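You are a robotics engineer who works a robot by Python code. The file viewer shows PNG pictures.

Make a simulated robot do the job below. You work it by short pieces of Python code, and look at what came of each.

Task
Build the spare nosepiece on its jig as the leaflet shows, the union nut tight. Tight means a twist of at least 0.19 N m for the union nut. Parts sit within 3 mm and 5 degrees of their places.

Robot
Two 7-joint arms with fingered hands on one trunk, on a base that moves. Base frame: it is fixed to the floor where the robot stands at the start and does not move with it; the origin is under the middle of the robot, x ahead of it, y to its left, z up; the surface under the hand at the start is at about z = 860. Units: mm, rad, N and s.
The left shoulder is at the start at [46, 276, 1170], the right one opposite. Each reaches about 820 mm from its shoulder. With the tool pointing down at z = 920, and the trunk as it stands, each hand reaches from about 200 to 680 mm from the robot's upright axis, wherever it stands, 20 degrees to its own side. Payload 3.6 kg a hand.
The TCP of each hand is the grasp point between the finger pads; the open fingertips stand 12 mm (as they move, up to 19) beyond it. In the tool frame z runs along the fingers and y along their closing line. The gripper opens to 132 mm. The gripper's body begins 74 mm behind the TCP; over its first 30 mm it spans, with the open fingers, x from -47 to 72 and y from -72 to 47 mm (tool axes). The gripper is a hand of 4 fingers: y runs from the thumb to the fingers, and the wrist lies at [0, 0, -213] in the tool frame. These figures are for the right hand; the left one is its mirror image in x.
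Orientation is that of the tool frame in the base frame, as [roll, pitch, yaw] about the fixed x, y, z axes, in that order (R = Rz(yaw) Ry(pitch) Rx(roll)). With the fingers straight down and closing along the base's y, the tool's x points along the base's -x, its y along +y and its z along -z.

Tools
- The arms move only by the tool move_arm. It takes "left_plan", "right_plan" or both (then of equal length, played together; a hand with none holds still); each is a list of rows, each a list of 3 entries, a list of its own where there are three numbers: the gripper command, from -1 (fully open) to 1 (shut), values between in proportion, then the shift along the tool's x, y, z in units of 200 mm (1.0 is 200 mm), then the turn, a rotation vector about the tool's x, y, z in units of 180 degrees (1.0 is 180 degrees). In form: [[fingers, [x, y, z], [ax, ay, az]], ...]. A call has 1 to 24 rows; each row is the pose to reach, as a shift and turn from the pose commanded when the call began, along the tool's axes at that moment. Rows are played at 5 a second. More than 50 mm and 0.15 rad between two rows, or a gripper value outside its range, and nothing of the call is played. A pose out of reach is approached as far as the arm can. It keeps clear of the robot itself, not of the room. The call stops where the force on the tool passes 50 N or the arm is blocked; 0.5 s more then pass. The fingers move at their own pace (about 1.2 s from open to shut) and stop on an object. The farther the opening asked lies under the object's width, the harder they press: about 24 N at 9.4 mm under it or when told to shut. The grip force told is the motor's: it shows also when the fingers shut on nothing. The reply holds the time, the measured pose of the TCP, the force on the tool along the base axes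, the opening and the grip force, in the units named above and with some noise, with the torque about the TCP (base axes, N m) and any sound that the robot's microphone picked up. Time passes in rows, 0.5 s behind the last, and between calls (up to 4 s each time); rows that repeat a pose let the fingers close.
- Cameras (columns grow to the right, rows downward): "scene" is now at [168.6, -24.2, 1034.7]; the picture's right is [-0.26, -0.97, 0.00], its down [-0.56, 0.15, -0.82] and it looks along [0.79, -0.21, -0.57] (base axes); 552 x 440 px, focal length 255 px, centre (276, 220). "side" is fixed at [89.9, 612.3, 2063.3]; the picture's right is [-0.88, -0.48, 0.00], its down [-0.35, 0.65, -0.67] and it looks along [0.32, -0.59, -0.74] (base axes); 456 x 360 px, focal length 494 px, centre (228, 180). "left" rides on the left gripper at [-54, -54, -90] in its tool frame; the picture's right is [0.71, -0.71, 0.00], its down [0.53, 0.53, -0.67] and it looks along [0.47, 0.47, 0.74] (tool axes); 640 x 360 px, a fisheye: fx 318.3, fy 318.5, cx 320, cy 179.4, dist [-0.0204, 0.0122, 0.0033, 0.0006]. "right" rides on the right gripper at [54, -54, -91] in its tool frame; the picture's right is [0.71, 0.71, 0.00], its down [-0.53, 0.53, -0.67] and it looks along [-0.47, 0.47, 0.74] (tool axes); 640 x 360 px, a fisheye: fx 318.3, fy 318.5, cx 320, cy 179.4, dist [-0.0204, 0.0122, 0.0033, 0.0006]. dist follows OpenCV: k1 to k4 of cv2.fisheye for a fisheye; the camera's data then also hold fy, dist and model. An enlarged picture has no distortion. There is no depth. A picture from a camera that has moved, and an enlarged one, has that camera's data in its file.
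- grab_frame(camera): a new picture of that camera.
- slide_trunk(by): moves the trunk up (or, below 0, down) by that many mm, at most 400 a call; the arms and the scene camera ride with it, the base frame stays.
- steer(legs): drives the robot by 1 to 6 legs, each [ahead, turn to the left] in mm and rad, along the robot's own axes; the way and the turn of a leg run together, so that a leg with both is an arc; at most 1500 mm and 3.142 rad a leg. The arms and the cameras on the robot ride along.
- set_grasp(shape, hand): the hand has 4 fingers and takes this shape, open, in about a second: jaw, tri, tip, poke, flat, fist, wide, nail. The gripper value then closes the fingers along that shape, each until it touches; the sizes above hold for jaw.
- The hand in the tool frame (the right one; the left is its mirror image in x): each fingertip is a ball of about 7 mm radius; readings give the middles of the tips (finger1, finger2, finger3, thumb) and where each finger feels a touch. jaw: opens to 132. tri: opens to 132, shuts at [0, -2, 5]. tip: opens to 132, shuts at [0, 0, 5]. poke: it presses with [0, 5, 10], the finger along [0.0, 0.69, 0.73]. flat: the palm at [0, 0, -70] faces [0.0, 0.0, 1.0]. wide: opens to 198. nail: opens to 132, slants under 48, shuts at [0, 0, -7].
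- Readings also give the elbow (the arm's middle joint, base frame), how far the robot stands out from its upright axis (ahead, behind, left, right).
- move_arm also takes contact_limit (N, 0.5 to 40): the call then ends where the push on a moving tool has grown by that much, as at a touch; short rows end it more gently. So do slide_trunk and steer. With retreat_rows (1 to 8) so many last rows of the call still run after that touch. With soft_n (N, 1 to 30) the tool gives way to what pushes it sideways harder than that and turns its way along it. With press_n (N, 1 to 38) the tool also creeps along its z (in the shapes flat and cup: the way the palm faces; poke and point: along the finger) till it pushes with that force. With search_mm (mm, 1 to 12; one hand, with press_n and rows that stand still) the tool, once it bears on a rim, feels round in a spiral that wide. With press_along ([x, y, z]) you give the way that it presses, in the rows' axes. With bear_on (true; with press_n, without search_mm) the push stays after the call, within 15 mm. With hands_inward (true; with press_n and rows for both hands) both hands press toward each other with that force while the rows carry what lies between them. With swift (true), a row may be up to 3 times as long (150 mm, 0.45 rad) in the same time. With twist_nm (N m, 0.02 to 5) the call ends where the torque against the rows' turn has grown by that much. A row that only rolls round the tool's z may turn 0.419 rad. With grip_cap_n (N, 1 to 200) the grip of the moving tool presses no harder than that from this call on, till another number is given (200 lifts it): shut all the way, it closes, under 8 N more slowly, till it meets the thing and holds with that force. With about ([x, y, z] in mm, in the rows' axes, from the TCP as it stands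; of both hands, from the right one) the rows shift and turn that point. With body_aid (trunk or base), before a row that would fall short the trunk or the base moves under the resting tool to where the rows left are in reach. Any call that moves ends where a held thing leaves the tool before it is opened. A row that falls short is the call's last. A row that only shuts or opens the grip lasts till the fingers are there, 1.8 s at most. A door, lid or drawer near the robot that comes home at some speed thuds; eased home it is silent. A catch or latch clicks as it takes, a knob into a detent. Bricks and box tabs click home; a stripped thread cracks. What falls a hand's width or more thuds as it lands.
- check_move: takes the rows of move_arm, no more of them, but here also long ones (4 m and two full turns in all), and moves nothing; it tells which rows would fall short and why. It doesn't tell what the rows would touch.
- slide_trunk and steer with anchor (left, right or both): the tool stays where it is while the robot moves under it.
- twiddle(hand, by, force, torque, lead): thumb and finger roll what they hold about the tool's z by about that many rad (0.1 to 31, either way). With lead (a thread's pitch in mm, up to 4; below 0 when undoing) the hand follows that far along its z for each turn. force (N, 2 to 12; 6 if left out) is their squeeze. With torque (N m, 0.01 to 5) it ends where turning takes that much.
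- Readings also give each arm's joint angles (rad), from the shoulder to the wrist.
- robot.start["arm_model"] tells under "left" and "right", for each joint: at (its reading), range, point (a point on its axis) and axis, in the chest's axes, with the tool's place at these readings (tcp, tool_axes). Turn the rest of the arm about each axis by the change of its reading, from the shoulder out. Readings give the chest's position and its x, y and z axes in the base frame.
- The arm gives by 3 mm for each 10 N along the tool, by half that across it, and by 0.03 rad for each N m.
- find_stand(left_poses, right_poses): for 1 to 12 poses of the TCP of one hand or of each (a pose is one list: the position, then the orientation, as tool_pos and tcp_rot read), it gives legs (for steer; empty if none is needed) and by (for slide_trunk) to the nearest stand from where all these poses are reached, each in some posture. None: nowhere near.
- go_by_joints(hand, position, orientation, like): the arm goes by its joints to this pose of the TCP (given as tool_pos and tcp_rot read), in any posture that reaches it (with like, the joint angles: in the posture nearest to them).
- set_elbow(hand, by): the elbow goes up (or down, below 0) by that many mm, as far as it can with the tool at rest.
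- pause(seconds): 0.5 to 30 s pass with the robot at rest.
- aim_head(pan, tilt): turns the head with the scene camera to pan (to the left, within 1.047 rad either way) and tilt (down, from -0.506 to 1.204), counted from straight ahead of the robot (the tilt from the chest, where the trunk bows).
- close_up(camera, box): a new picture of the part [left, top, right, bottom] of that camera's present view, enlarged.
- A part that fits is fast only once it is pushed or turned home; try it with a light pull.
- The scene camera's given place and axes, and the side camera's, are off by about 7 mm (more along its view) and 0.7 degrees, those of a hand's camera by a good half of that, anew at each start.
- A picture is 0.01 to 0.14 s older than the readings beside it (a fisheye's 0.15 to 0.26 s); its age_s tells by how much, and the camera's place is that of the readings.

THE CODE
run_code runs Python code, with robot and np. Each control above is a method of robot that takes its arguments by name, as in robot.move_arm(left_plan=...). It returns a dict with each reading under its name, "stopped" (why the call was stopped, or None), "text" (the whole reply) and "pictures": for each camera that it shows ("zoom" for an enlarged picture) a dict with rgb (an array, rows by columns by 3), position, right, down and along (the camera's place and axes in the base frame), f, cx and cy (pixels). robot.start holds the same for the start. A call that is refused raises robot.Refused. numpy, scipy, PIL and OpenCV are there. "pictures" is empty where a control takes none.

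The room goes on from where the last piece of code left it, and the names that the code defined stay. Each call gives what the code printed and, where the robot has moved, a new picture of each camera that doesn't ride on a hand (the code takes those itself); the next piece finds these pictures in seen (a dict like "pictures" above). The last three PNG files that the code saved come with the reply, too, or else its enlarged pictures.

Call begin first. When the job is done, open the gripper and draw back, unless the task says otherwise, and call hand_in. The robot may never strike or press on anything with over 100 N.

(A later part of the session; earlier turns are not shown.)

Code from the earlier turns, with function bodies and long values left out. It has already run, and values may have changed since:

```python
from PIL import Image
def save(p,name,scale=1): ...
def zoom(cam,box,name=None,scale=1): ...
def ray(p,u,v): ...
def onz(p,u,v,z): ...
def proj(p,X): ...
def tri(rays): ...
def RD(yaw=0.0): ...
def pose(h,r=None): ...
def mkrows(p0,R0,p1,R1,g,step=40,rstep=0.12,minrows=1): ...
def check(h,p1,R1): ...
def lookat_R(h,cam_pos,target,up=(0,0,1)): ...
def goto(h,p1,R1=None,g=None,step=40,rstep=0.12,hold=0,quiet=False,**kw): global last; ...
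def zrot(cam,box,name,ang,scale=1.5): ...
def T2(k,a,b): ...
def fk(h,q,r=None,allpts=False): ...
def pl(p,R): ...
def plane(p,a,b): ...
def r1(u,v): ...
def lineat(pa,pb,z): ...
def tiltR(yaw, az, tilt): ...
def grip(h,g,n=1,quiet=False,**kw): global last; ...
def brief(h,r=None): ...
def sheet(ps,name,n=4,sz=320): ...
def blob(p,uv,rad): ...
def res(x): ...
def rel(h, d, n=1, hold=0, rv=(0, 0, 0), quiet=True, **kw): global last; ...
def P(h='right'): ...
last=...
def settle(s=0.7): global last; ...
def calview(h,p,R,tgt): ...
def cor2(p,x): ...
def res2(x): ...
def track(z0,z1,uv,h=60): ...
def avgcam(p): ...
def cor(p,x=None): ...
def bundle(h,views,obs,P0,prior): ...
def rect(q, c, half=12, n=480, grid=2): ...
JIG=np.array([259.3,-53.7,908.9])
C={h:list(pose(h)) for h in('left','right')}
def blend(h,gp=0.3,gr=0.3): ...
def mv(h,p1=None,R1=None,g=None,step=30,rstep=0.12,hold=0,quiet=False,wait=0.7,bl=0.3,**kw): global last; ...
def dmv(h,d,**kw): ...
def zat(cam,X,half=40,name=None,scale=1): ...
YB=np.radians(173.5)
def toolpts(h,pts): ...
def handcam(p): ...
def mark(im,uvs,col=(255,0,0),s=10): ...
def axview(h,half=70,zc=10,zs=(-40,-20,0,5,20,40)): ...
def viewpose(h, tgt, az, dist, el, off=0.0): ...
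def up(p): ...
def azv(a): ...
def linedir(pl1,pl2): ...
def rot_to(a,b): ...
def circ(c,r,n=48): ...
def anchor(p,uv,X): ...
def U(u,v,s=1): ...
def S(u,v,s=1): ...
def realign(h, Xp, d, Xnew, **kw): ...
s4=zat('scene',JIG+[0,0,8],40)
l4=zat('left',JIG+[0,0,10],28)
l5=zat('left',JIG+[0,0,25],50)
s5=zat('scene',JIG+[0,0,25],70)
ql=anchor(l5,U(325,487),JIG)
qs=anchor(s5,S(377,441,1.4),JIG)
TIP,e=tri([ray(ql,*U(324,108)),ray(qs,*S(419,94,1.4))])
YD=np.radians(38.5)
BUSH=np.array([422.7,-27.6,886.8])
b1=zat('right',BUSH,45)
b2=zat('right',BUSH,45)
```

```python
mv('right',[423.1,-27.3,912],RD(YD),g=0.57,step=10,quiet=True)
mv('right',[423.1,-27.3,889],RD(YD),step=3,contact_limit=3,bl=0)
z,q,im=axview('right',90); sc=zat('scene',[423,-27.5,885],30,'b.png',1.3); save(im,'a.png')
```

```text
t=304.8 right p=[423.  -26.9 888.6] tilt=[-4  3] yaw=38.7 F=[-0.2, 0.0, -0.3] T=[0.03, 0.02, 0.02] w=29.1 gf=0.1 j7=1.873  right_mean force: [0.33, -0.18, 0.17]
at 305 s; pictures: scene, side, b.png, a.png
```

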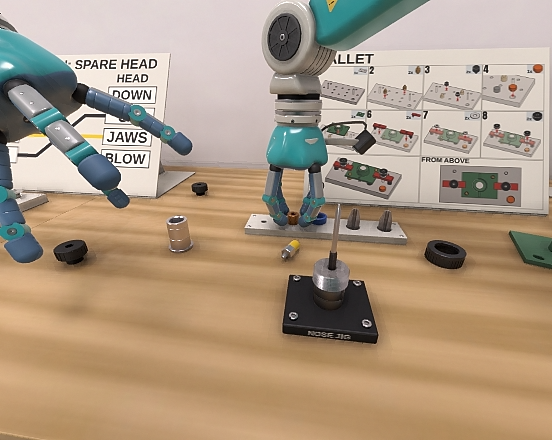

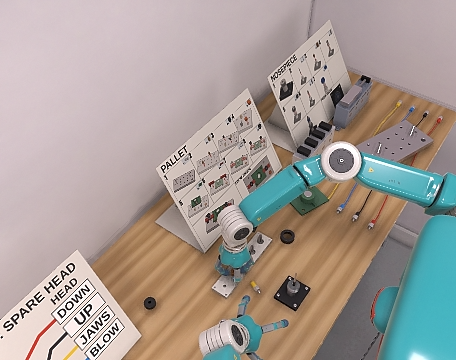

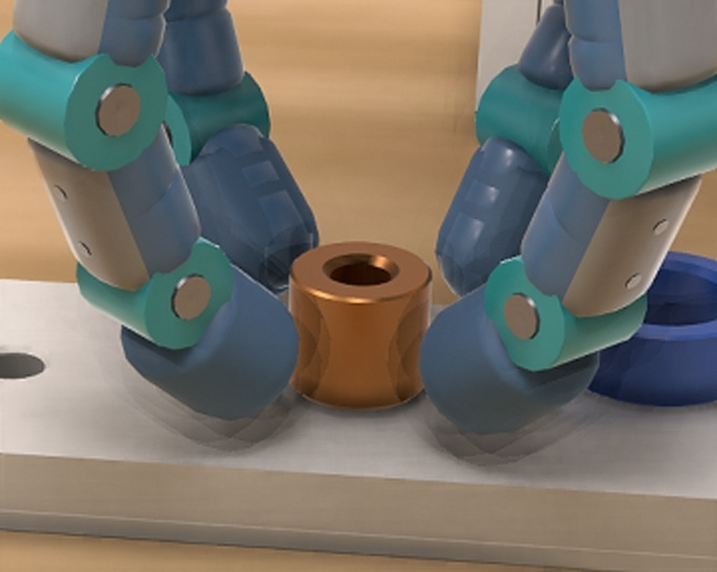

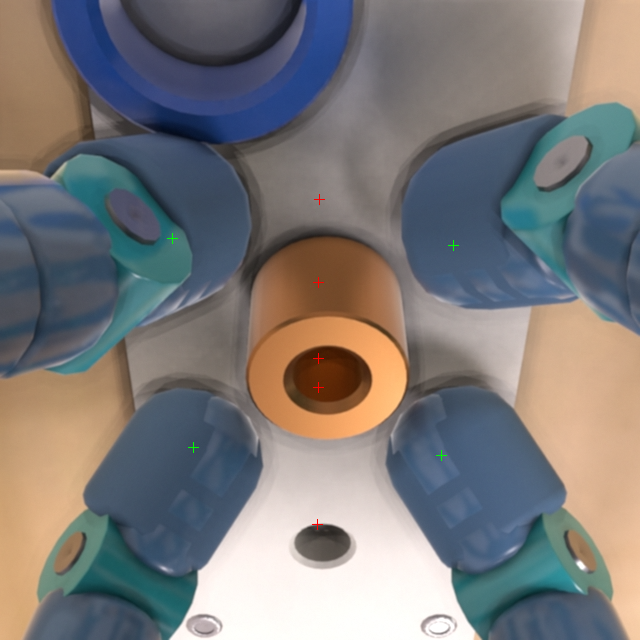

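```python
mv('right',g=1,hold=3,bl=0,grip_cap_n=10)
dmv('right',[0,0,20],step=4,bl=0)
z,q,im=axview('right',90); sc=zat('scene',[423,-27.5,900],30,'b.png',1.3); save(im,'a.png')
```

```text
t=307.2 right p=[423.1 -27.  888.7] tilt=[-4  3] yaw=38.7 F=[-1.2, 0.3, -0.1] T=[0.03, 0.0, 0.02] w=12.6 gf=9.9 j7=1.873  right_mean force: [-0.03, -0.25, 0.22] right_touch: [[8.5, 0.5, 5.2], [-0.1, 8.7, 4.6], [-9.7, -0.4, 5.0], [0.6, -7.6, 4.6]]
t=309.4 right p=[422.3 -27.6 909.2] tilt=[-4  3] yaw=38.7 F=[-0.3, 0.2, -0.7] T=[0.01, 0.06, -0.01] w=13.0 gf=10.3 j7=1.871  right_mean force: [0.21, -0.34, -0.09] right_touch: [[7.8, -0.5, 4.5], [0.7, 9.9, 4.8], [-9.6, 1.4, 4.8], [0.3, -7.4, 5.5]]
at 309 s; pictures: scene, side, b.png, a.png
```

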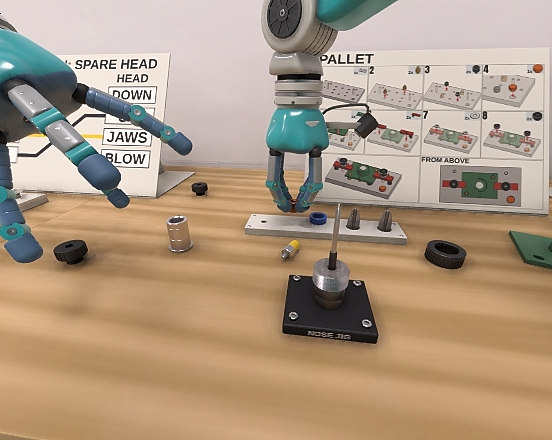

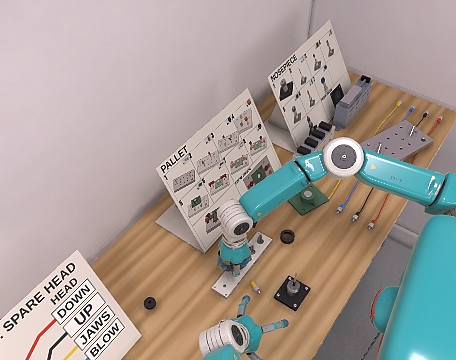

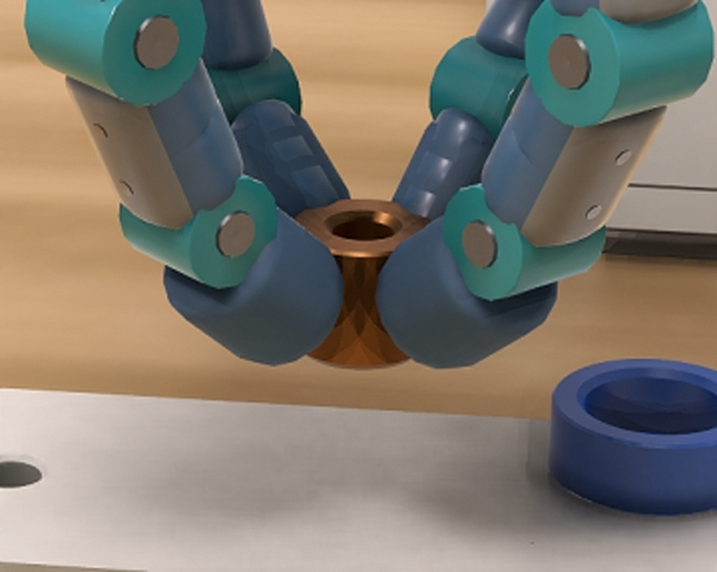

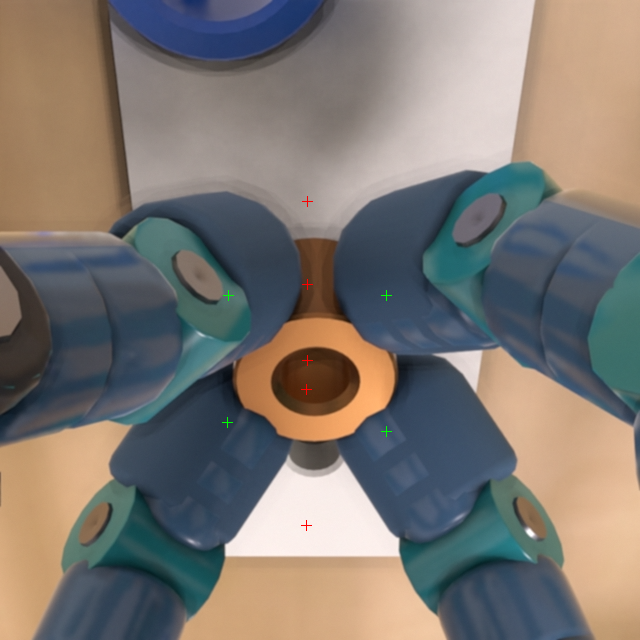

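```python
mv('right',[410,-30,1010],RD(YD),step=20,quiet=True,wait=0)
mv('right',[259.8,-54.5,1010],RD(YD),step=25,quiet=True)
mv('right',[259.8,-54.5,994],RD(YD),step=5)
def look2(X,hl=28,hs=40,ss=1.4):
    global l4,s4
    l4=zat('left',X,hl); s4=zat('scene',X,hs)
    a=up(l4); b=np.array(Image.fromarray(s4['rgb']).resize((int(552*ss),int(440*ss)),Image.LANCZOS))
    b=np.pad(b,((0,max(0,640-b.shape[0])),(0,0),(0,0)))[:640]
    save(np.hstack([a,b]),'a.png')
look2(JIG+[0,0,66])
```

```text
t=315.5 right p=[258.  -55.4 994.8] tilt=[-4 -4] yaw=38.5 F=[0.6, 0.9, -0.4] T=[-0.02, 0.04, 0.03] w=12.8 gf=10.1 j7=2.361  right_mean force: [-0.13, -0.23, -0.12] right_touch: [[8.1, 0.5, 4.5], [-0.3, 10.0, 4.9], [-9.0, 0.2, 5.8], [0.1, -8.2, 5.4]]
at 315 s; pictures: scene, side, a.png
```

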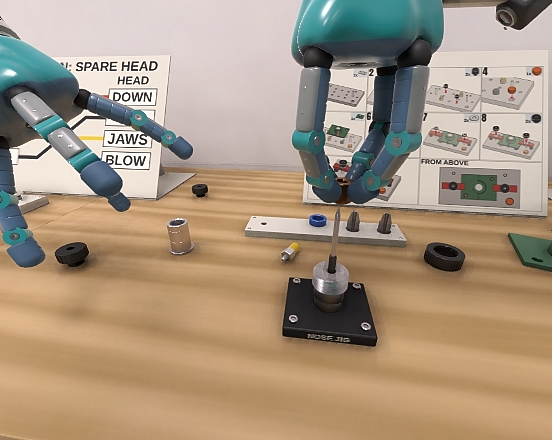

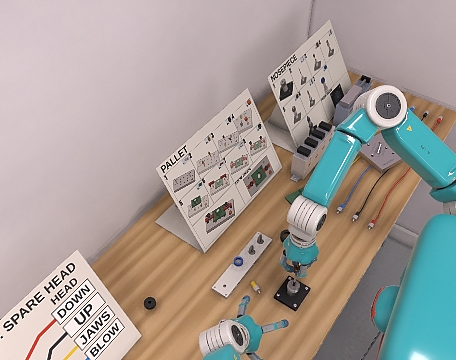

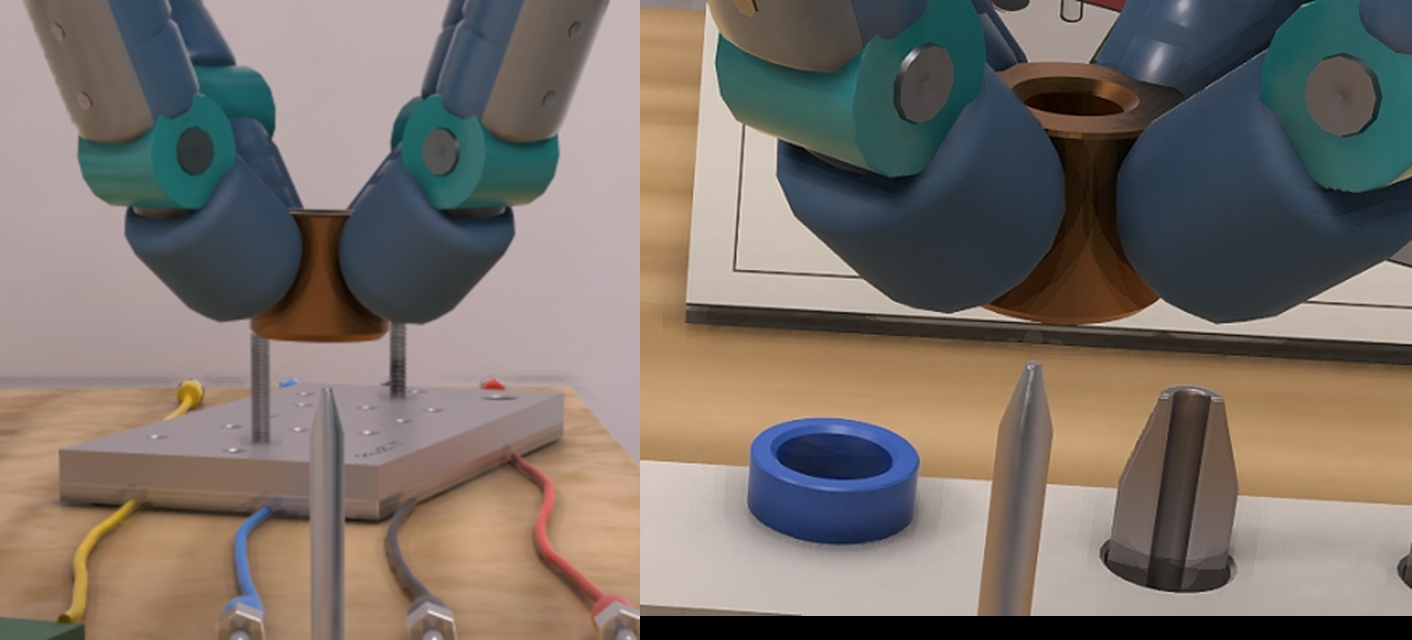

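```python
def relpos(al,as_,Xa,pl_,ps_,ss=1.4):
    ql=anchor(l4,U(*al),Xa); qs=anchor(s4,S(as_[0]-640,as_[1],ss),Xa)
    out=[]
    for a,b in zip(pl_,ps_):
        X,e=tri([ray(ql,*U(*a)),ray(qs,*S(b[0]-640,b[1],ss))]); print('rel. to jig',X-JIG,'miss',round(e[0],2)); out.append(X)
    return out
TIP=JIG+[0.2,-0.2,61.1]
Xt,Xb=relpos((327.5,389),(1033,364),TIP,[(321,211),(320,336)],[(1079,97),(1066,283)])
d=TIP-Xb; d[2]=0
dmv('right',d+[0,0,-4],step=2,bl=0)
look2(JIG+[0,0,66])
```

```text
rel. to jig [ 0.91 -1.56 83.85] miss 0.06
rel. to jig [ 0.98 -2.33 67.89] miss 0.14
t=317.3 right p=[257.5 -52.3 989.9] tilt=[-4 -4] yaw=38.5 F=[0.7, -0.8, 0.1] T=[-0.01, -0.02, -0.03] w=12.7 gf=10.1 j7=2.372  right_mean force: [-0.13, -0.23, -0.47] right_touch: [[8.3, 0.0, 4.4], [-0.4, 8.6, 5.3], [-9.3, 0.2, 4.6], [-0.2, -8.1, 5.4]]
at 317 s; pictures: scene, side, a.png
```

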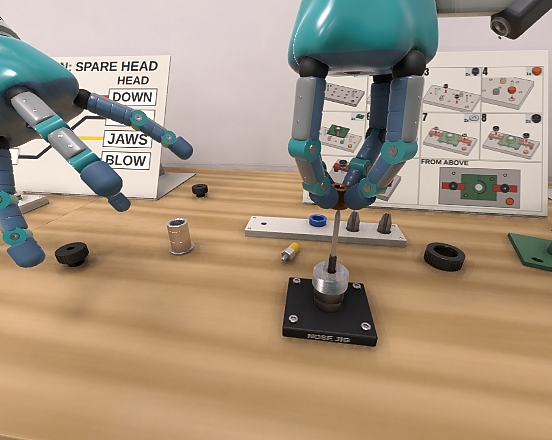

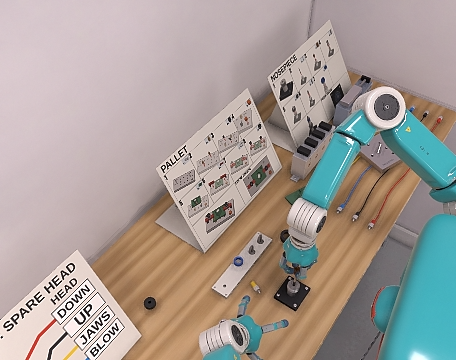

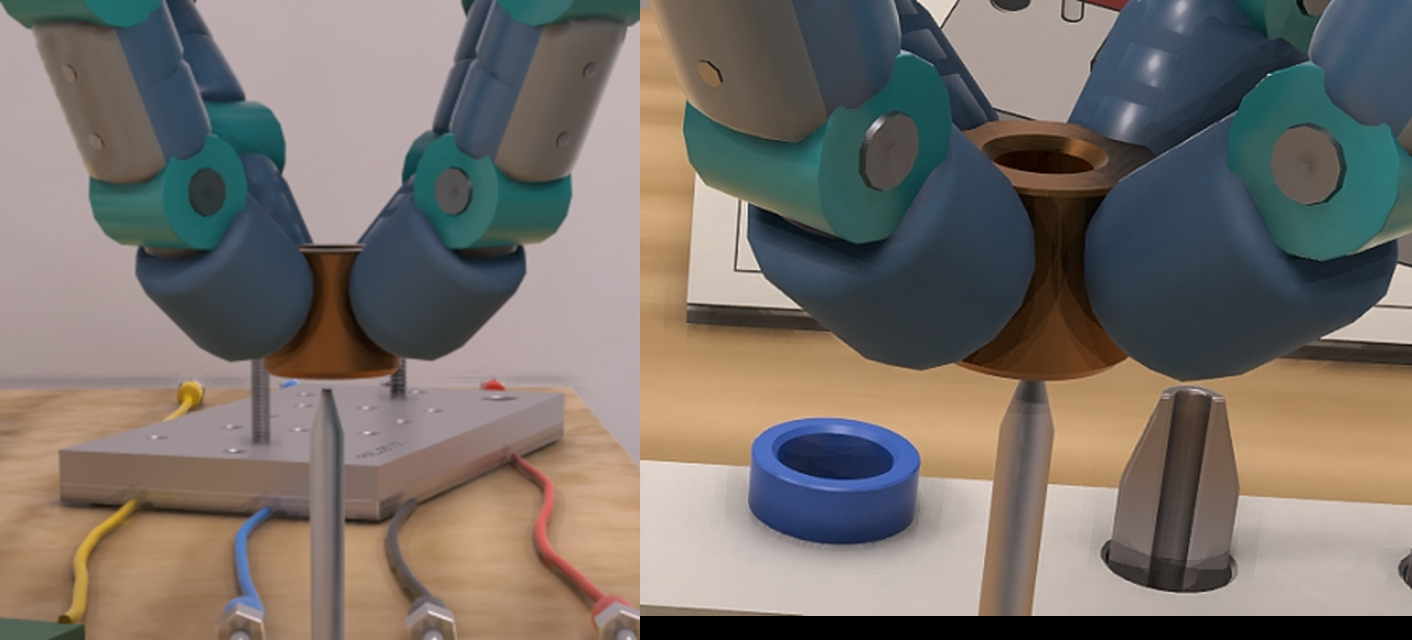

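```python
dmv('right',[0.4,-0.2,0],bl=0,quiet=True,wait=0)
dmv('right',[0,0,-43],step=2,contact_limit=3,bl=0)
look2(JIG+[0,0,24])
```

```text
t=323.6 right p=[259.  -52.5 946.1] tilt=[-2 -5] yaw=38.5 F=[-0.8, -0.1, 1.0] T=[-0.03, -0.03, 0.01] w=12.7 gf=9.8 j7=2.421  right_mean force: [0.51, 0.02, 0.03] right_touch: [[8.0, -0.2, 5.0], [0.2, 9.1, 4.9], [-9.1, -1.1, 5.1], [0.3, -7.7, 4.8]]
at 324 s; pictures: scene, side, a.png
```

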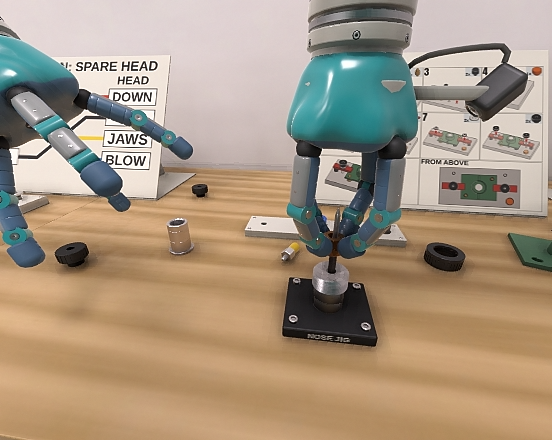

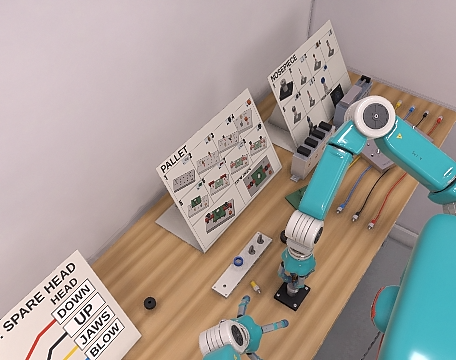

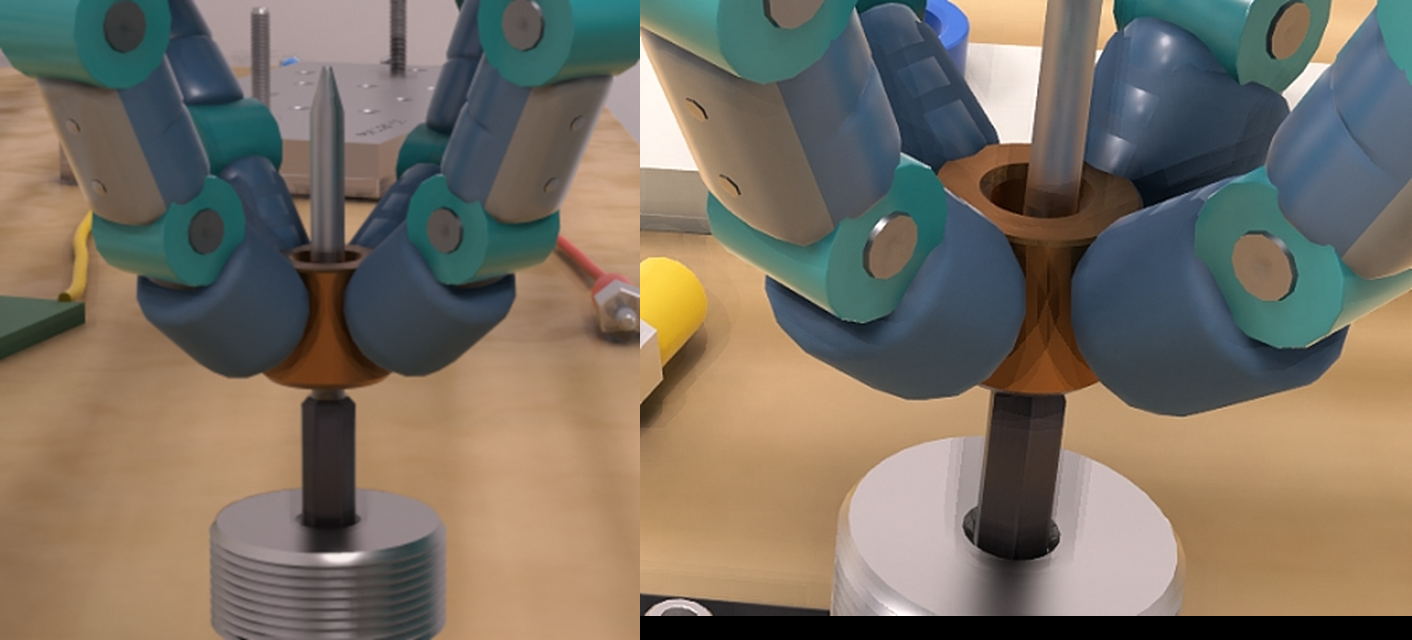

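```python
dmv('right',[-0.3,-1.0,0],bl=0,quiet=True,wait=0.5)
z0=C['right'][0][2]
dmv('right',[0,0,-22],step=1,contact_limit=4,bl=0)
print('went',z0-C['right'][0][2])
look2(JIG+[0,0,14])
```

```text
t=330.2 right p=[261.  -53.8 926.4] tilt=[-2 -4] yaw=38.6 F=[-0.7, -0.4, 2.5] T=[-0.02, -0.02, -0.01] w=13.2 gf=10.0 j7=2.445 stopped in row 23 (right hand): the force on the tool changed by as much as was asked; the commanded pose now  right_touch: [[8.3, 0.9, 5.1], [-0.4, 9.2, 4.6], [-9.7, 0.0, 5.2], [-0.1, -7.7, 5.1]]
t=330.9 right p=[261.  -53.8 926.4] tilt=[-2 -4] yaw=38.6 F=[0.8, -0.3, 2.3] T=[0.0, 0.01, -0.01] w=13.2 gf=9.7 j7=2.445  right_mean force: [0.57, -0.37, 2.32] right_touch: [[8.6, 0.3, 5.6], [-0.3, 9.6, 5.2], [-8.9, 0.5, 5.2], [0.3, -7.8, 4.7]]
went 20.840000000000032
at 331 s; pictures: scene, side, a.png
```

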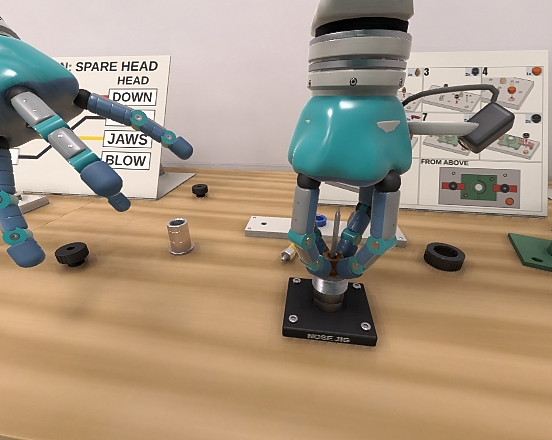

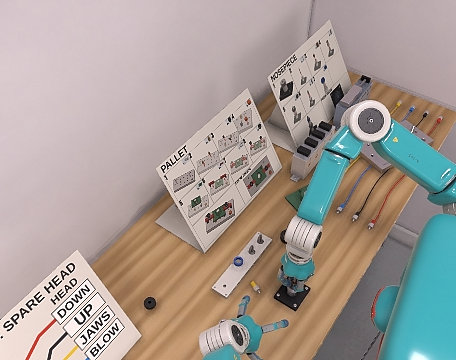

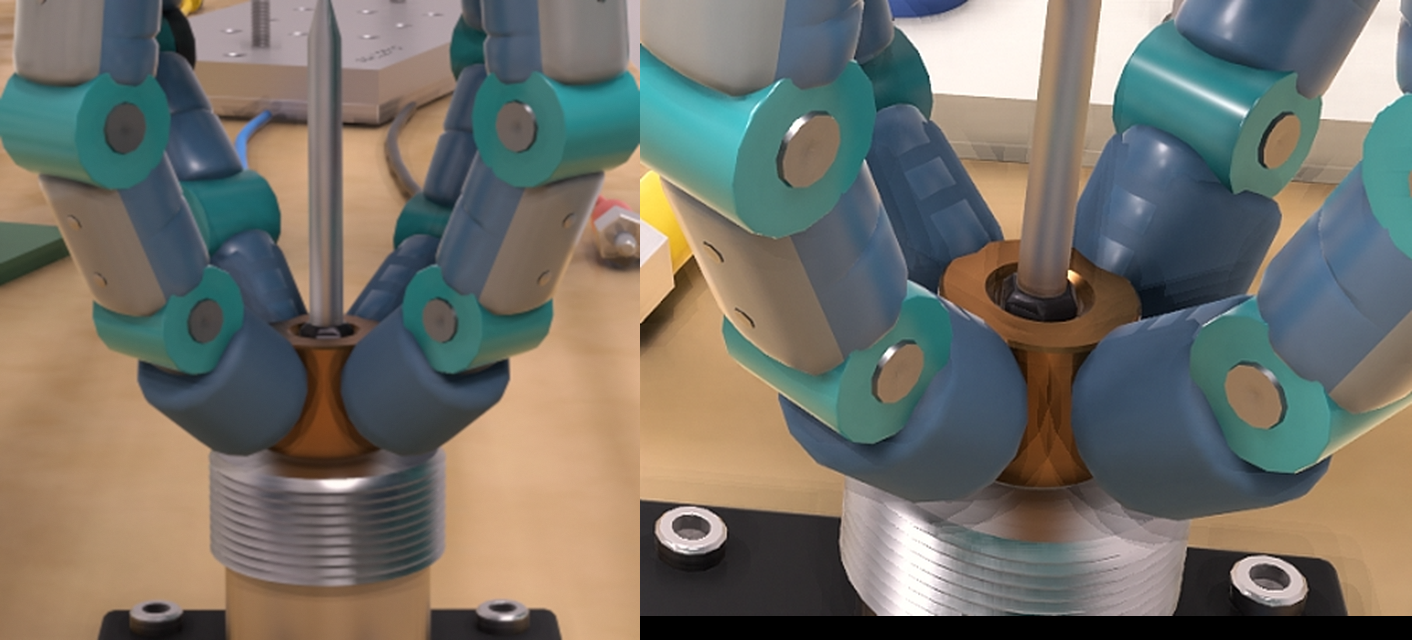

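```python
mv('right',g=0.4,hold=3,bl=0,quiet=True)
mv('right',[259.3,-53.7,1015],RD(YD),step=10)
look2(JIG+[0,0,24],40,55)
s=zat('scene',[370,125,885],40); qs=dict(s); 
save(s,'b.png')
print(check('right',[370,125,900],RD(YD)))
```

```text
t=336.2 right p=[ 256.5  -56.2 1014.1] tilt=[6 4] yaw=38.5 F=[-0.2, 0.2, 0.6] T=[-0.03, 0.02, 0.0] w=39.7 gf=0.2 j7=2.356  right_mean force: [-0.19, -0.04, 0.18]
right hand would fall short: row 3 (row 3: the arm would meet the robot's body; short by 30.0 mm and 0.0 rad; no clear posture reaches the last pose from here; it does with the base 100.0 mm ahead and 0.0 to the left and the trunk moved by -150.0; it does with the tool turned by [0.262, -0.035, 0.0] rad about the base axes; with body_aid the robot looks for a place from which the rows are in reach)
right fingertips at the last pose, as now bent (base frame): [[350.0, 110.0, 896.0], [354.0, 148.0, 896.0], [392.0, 143.0, 896.0], [388.0, 105.0, 896.0]]
at 336 s; pictures: scene, side, a.png, b.png
```

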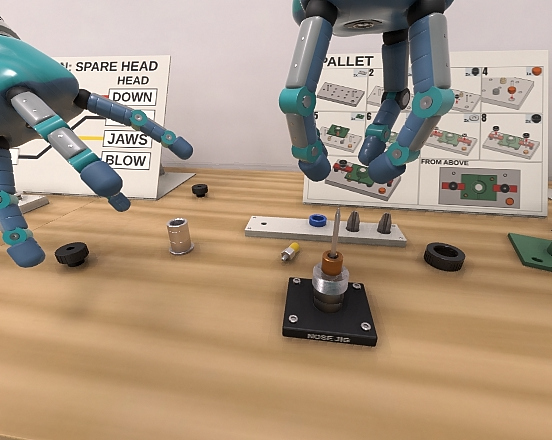

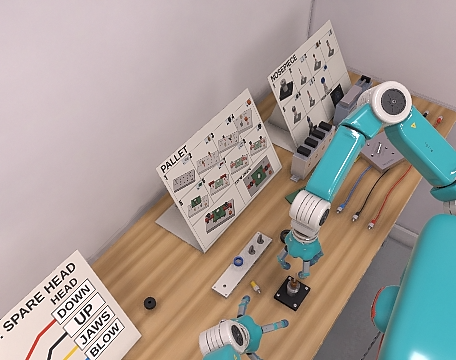

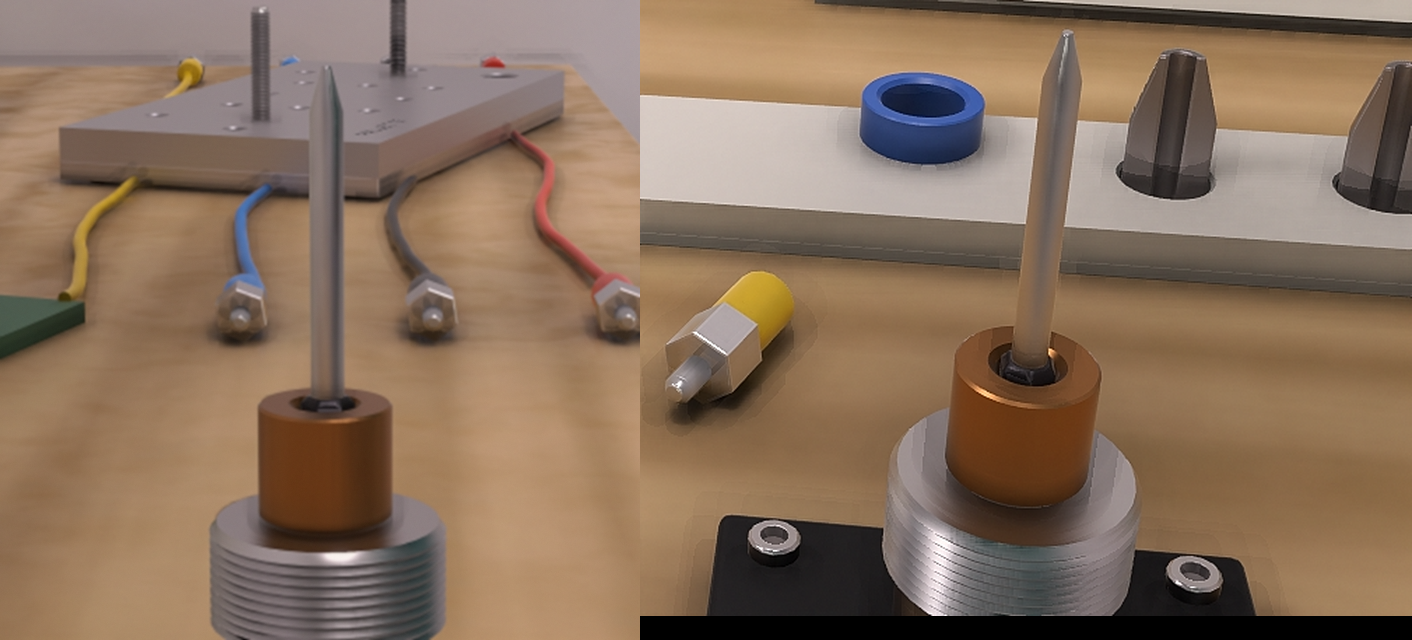

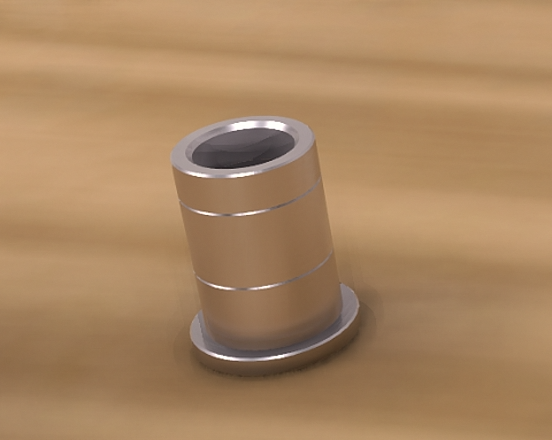

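```python
pR,RR=viewpose('right',[259.3,-53.7,935],83.5,320,12)
print(pR,check('right',pR,RR))
mv('right',[250,-200,1020],RD(YD),step=25,quiet=True,wait=0)
mv('right',pR,RR,g=-1,step=20); print(last['right_joint angles'])
mv('left',[310,140,1010],RD(np.radians(140)),step=20,quiet=True,wait=0,g=0.1)
SL=np.array([369,127,904.])
mv('left',[369,127,950],RD(np.radians(159)),step=20)
b1=zat('left',SL,55)
mv('left',[369,127,950],RD(np.radians(159-180+10)),step=20)
b2=zat('left',SL,55)
mv('left',[369,127,950],RD(np.radians(69)),step=20)
b3=zat('left',SL,55)
sheet([rect(cor(b),SL,24,420) for b in(b1,b2,b3)],'a.png',3,420)
```

```text
[ 236.93 -250.04  973.32] every row is in reach
right fingertips at the last pose, as now bent (base frame): [[216.0, -258.0, 960.0], [219.0, -227.0, 982.0], [257.0, -232.0, 982.0], [254.0, -263.0, 959.0]]
t=340.2 right p=[ 233.6 -249.1  973.9] tilt=[ 69 586] yaw=44.6 F=[0.5, 0.1, -0.5] T=[0.02, 0.03, 0.03] w=129.9 gf=0.0 j7=1.506  right_mean force: [0.22, -0.04, 0.04]
[1.778, 1.676, -1.97, 2.34, -1.012, 0.639, 1.506]
t=344.2 left p=[370.8 125.7 948.2] tilt=[-1  1] yaw=159.0 F=[-0.1, 0.2, 0.1] T=[0.0, -0.02, 0.0] w=60.1 gf=0.0 j7=2.21  left_mean force: [0.01, 0.21, 0.3]
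t=350.7 left p=[368.9 127.4 951.3] tilt=[0 2] yaw=-11.1 F=[-0.3, 0.3, 0.3] T=[-0.02, -0.03, -0.01] w=60.1 gf=0.1 j7=-0.642  left_mean force: [-0.1, -0.25, 0.14]
t=354.3 left p=[368.9 125.6 949.9] tilt=[ 0 -1] yaw=68.8 F=[0.3, 0.5, 0.1] T=[0.02, -0.02, -0.01] w=60.1 gf=0.1 j7=0.714  left_mean force: [-0.13, 0.03, 0.37]
at 354 s; pictures: scene, side, a.png
```

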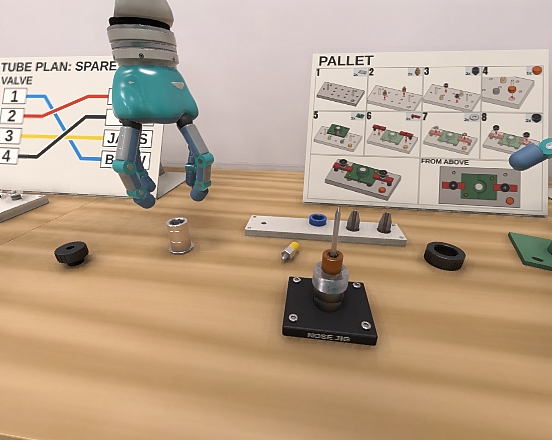

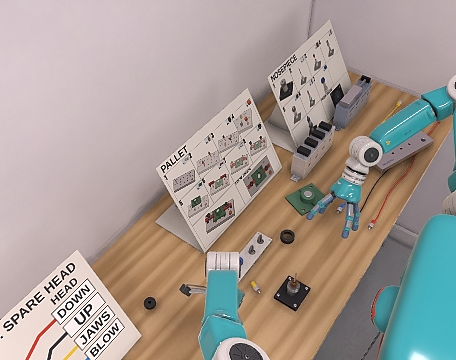

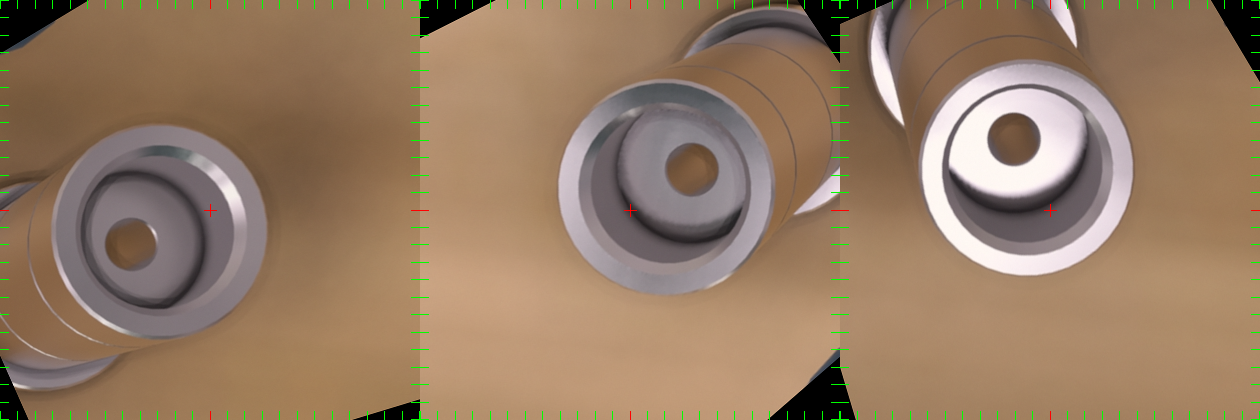

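```python
YL=np.radians(159)
mv('left',[368.7,127.6,930],RD(YL),g=0.3,step=10,quiet=True)
mv('left',[368.7,127.6,897],RD(YL),step=5,contact_limit=4)
mv('left',g=0.48,hold=2,quiet=True,bl=0)
s1=zat('scene',[369,127,890],40); z=zat('left',toolpts('left',[0,0,5]),90)
save(np.hstack([np.pad(s1['rgb'],((0,200),(0,0),(0,0))),z['rgb']]),'a.png')
```

```text
t=360.7 left p=[368.4 127.3 896.6] tilt=[-4 -4] yaw=158.9 F=[-0.1, -0.6, 0.4] T=[-0.01, -0.01, -0.03] w=45.5 gf=0.1 j7=2.243  left_mean force: [0.09, -0.19, -0.18]
at 363 s; pictures: scene, side, a.png
```

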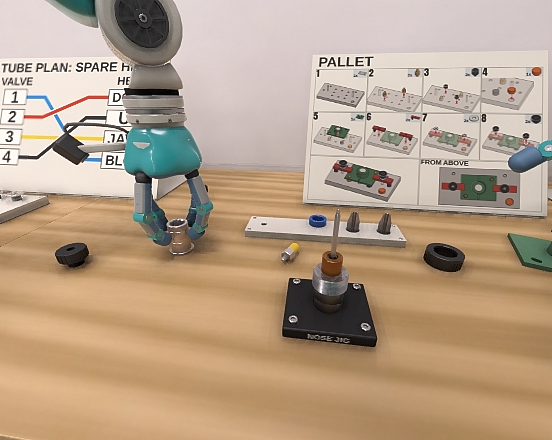

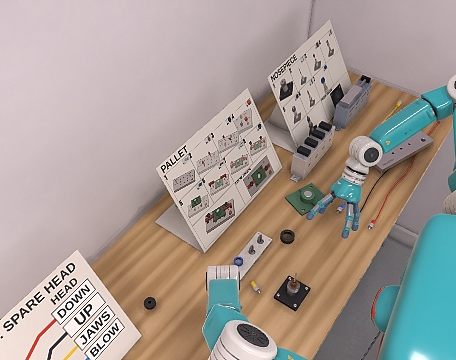

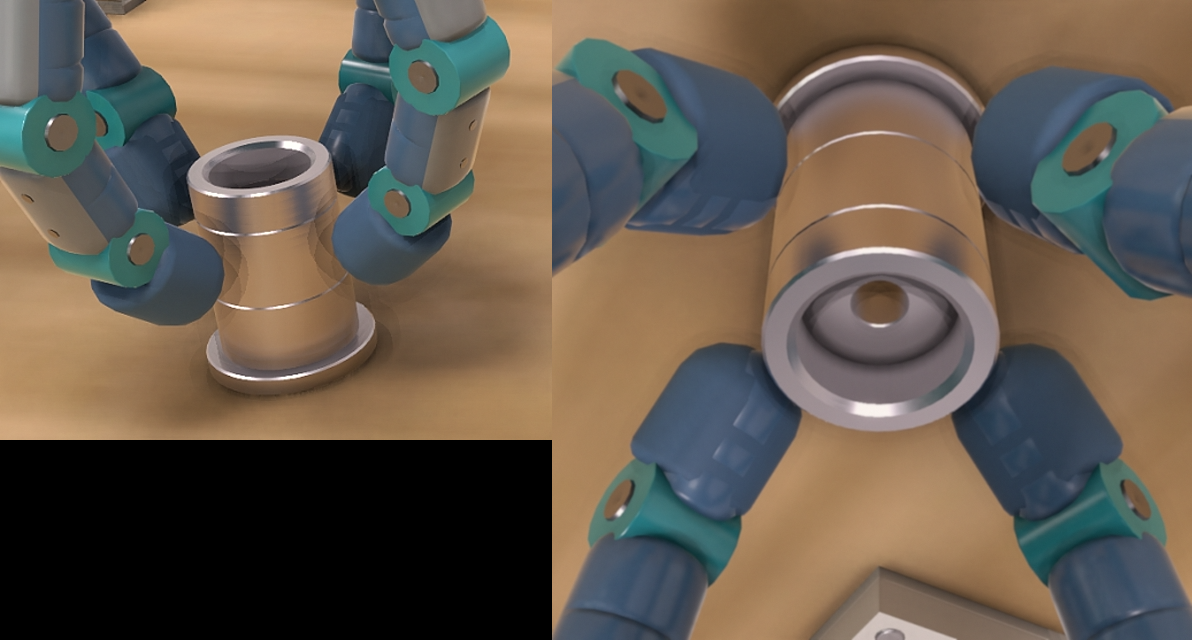

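```python
mv('left',g=1,hold=3,bl=0,grip_cap_n=12)
dmv('left',[0,0,20],step=4,bl=0,quiet=True,wait=0)
mv('left',[360,115,1035],RD(np.radians(140)),step=20,quiet=True,wait=0)
YS=np.radians(128.5)
print(check('left',[259.3,-53.7,1030],RD(YS))[:200],check('left',[259.3,-53.7,945],RD(YS))[:200])
mv('left',[259.3,-53.7,1035],RD(YS),step=20)
mv('left',[259.3,-53.7,1015],RD(YS),step=5)
OBSV='right'
def look2(X,hl=28,hs=40,ss=1.4):
    global l4,s4
    l4=cor(zat(OBSV,X,hl)); s4=zat('scene',X,hs)
    a=up(l4); b=np.array(Image.fromarray(s4['rgb']).resize((int(552*ss),int(440*ss)),Image.LANCZOS))
    b=np.pad(b,((0,max(0,640-b.shape[0])),(0,0),(0,0)))[:640]
    save(np.hstack([a,b]),'a.png')
look2(JIG+[0,0,82],36,55)
```

```text
t=364.6 left p=[368.3 127.3 896.5] tilt=[-4 -4] yaw=158.9 F=[-0.3, -0.6, 0.1] T=[-0.01, 0.04, -0.02] w=21.9 gf=8.3 j7=2.243  left_mean force: [-0.05, -0.13, -0.05] left_touch: [[-11.1, 0.7, 5.3], [0.0, 13.0, 5.4], [12.5, -0.2, 5.4], [0.7, -13.0, 5.8]]
every row is in reach
left fingertips at the last pose, as now bent (base frame): [[249.0, -40.0, 1025.0], [246.0, -64.0, 1025.0], [270.0, -66.0, 1025.0], [273.0, -42.0, 1025.0]] every row is in reach
left fingertips at the last pose, as now bent (base frame): [[249.0, -40.0, 940.0], [246.0, -63.0, 940.0], [270.0, -66.0, 940.0], [273.0, -42.0, 940.0]]
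t=370.8 left p=[ 258.9  -53.3 1033.2] tilt=[-2  1] yaw=128.7 F=[-0.2, 0.1, -0.1] T=[-0.03, 0.0, -0.01] w=21.8 gf=8.7 j7=2.084  left_mean force: [-0.09, 0.03, -0.78] left_touch: [[-11.5, 0.0, 5.7], [0.0, 13.8, 4.7], [13.2, -0.3, 5.4], [0.6, -13.4, 5.1]]
t=372.8 left p=[ 259.1  -52.3 1015.9] tilt=[-2  1] yaw=128.7 F=[0.0, 0.2, -0.8] T=[-0.02, 0.01, -0.01] w=22.0 gf=8.1 j7=2.093  left_mean force: [0.08, -0.09, -0.31] left_touch: [[-12.2, -0.2, 5.6], [-0.2, 12.8, 5.3], [13.5, 0.7, 4.6], [0.7, -12.5, 5.4]]
at 373 s; pictures: scene, side, a.png
```

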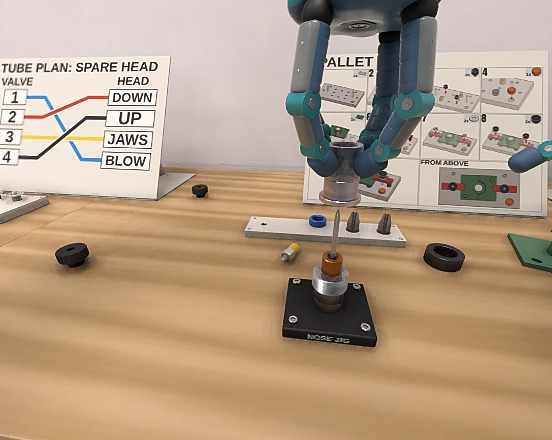

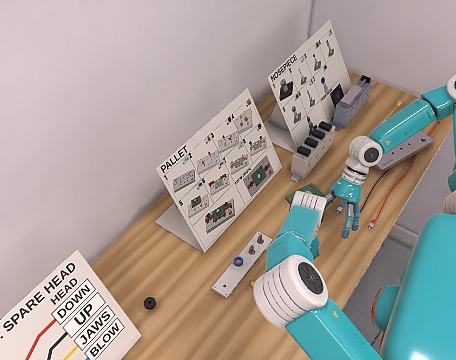

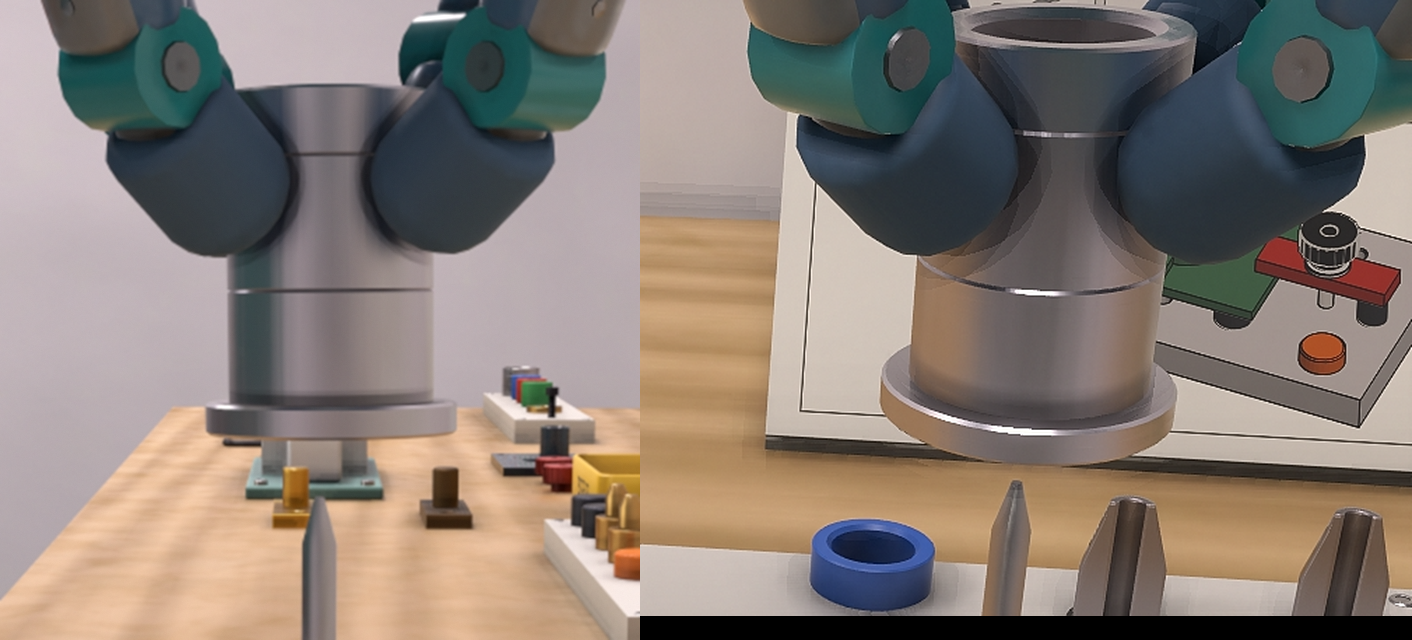

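```python
Xt,Xb=relpos((319,497),(1017,481),TIP,[(327.5,89),(331.3,432)],[(1070,26),(1026,415)])
d=(Xt-Xb)/np.linalg.norm(Xt-Xb); print(d*1000)
realign('left',Xb,d,np.r_[TIP[:2],Xb[2]-18],step=2,rstep=0.01,bl=0,contact_limit=3)
look2(JIG+[0,0,60],45,65)
```

```text
rel. to jig [  0.91  -0.4  111.56] miss 0.2
rel. to jig [ 1.54 -0.65 69.06] miss 0.34
[-14.63   5.8  999.88]
t=375.8 left p=[259.3 -52.9 997.2] tilt=[-11   8] yaw=128.8 F=[-0.9, -0.7, -0.2] T=[-0.03, 0.02, 0.0] w=22.1 gf=8.3 j7=2.103  left_mean force: [-0.21, -0.09, -0.68] left_touch: [[-11.8, 0.2, 4.7], [0.5, 12.9, 4.8], [12.8, -0.3, 3.5], [0.1, -13.1, 4.8]]
at 376 s; pictures: scene, side, a.png
```

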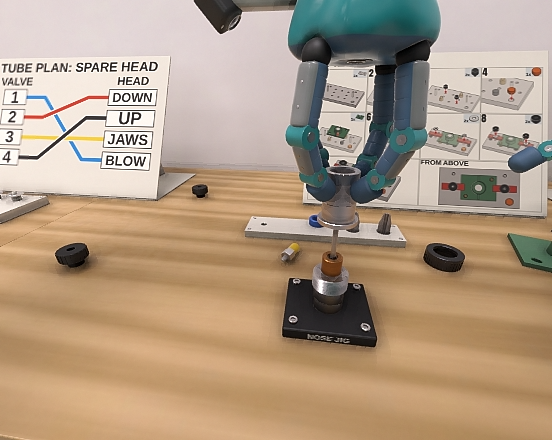

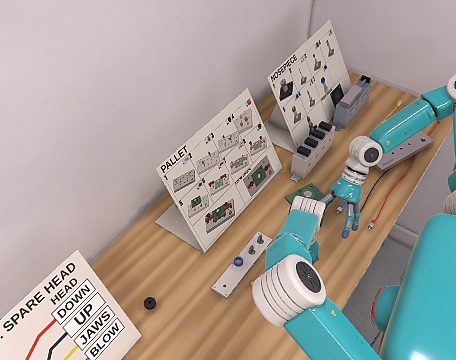

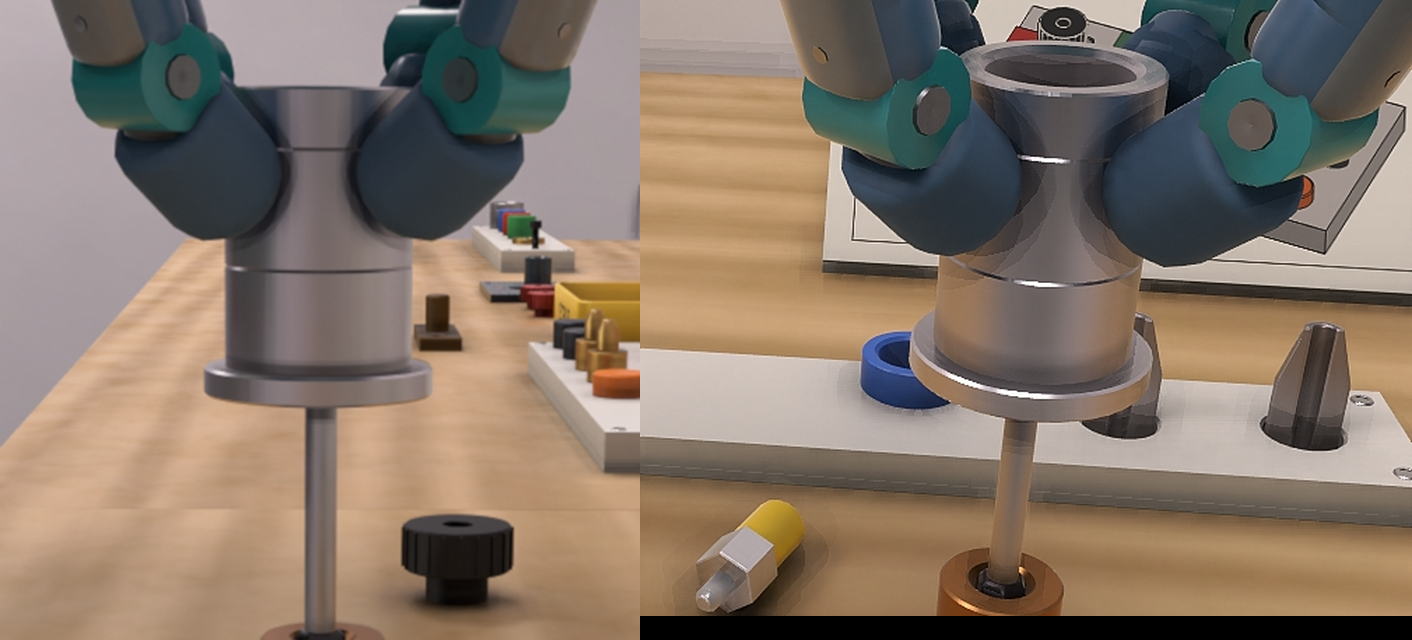

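```python
dmv('left',[0.35,0.2,0],bl=0,quiet=True,wait=0)
dmv('left',[0,0,-31],step=1.4,contact_limit=3,bl=0)
look2(JIG+[0,0,35],45,65)
```

```text
t=382.3 left p=[259.3 -52.9 965.5] tilt=[-9  9] yaw=128.8 F=[0.0, -0.3, -0.7] T=[-0.02, -0.01, -0.01] w=21.8 gf=8.3 j7=2.124  left_mean force: [-0.04, -0.33, -0.45] left_touch: [[-11.5, 0.2, 4.9], [-0.2, 12.7, 5.3], [12.0, 0.2, 3.9], [-0.6, -11.8, 4.9]]
at 382 s; pictures: scene, side, a.png
```

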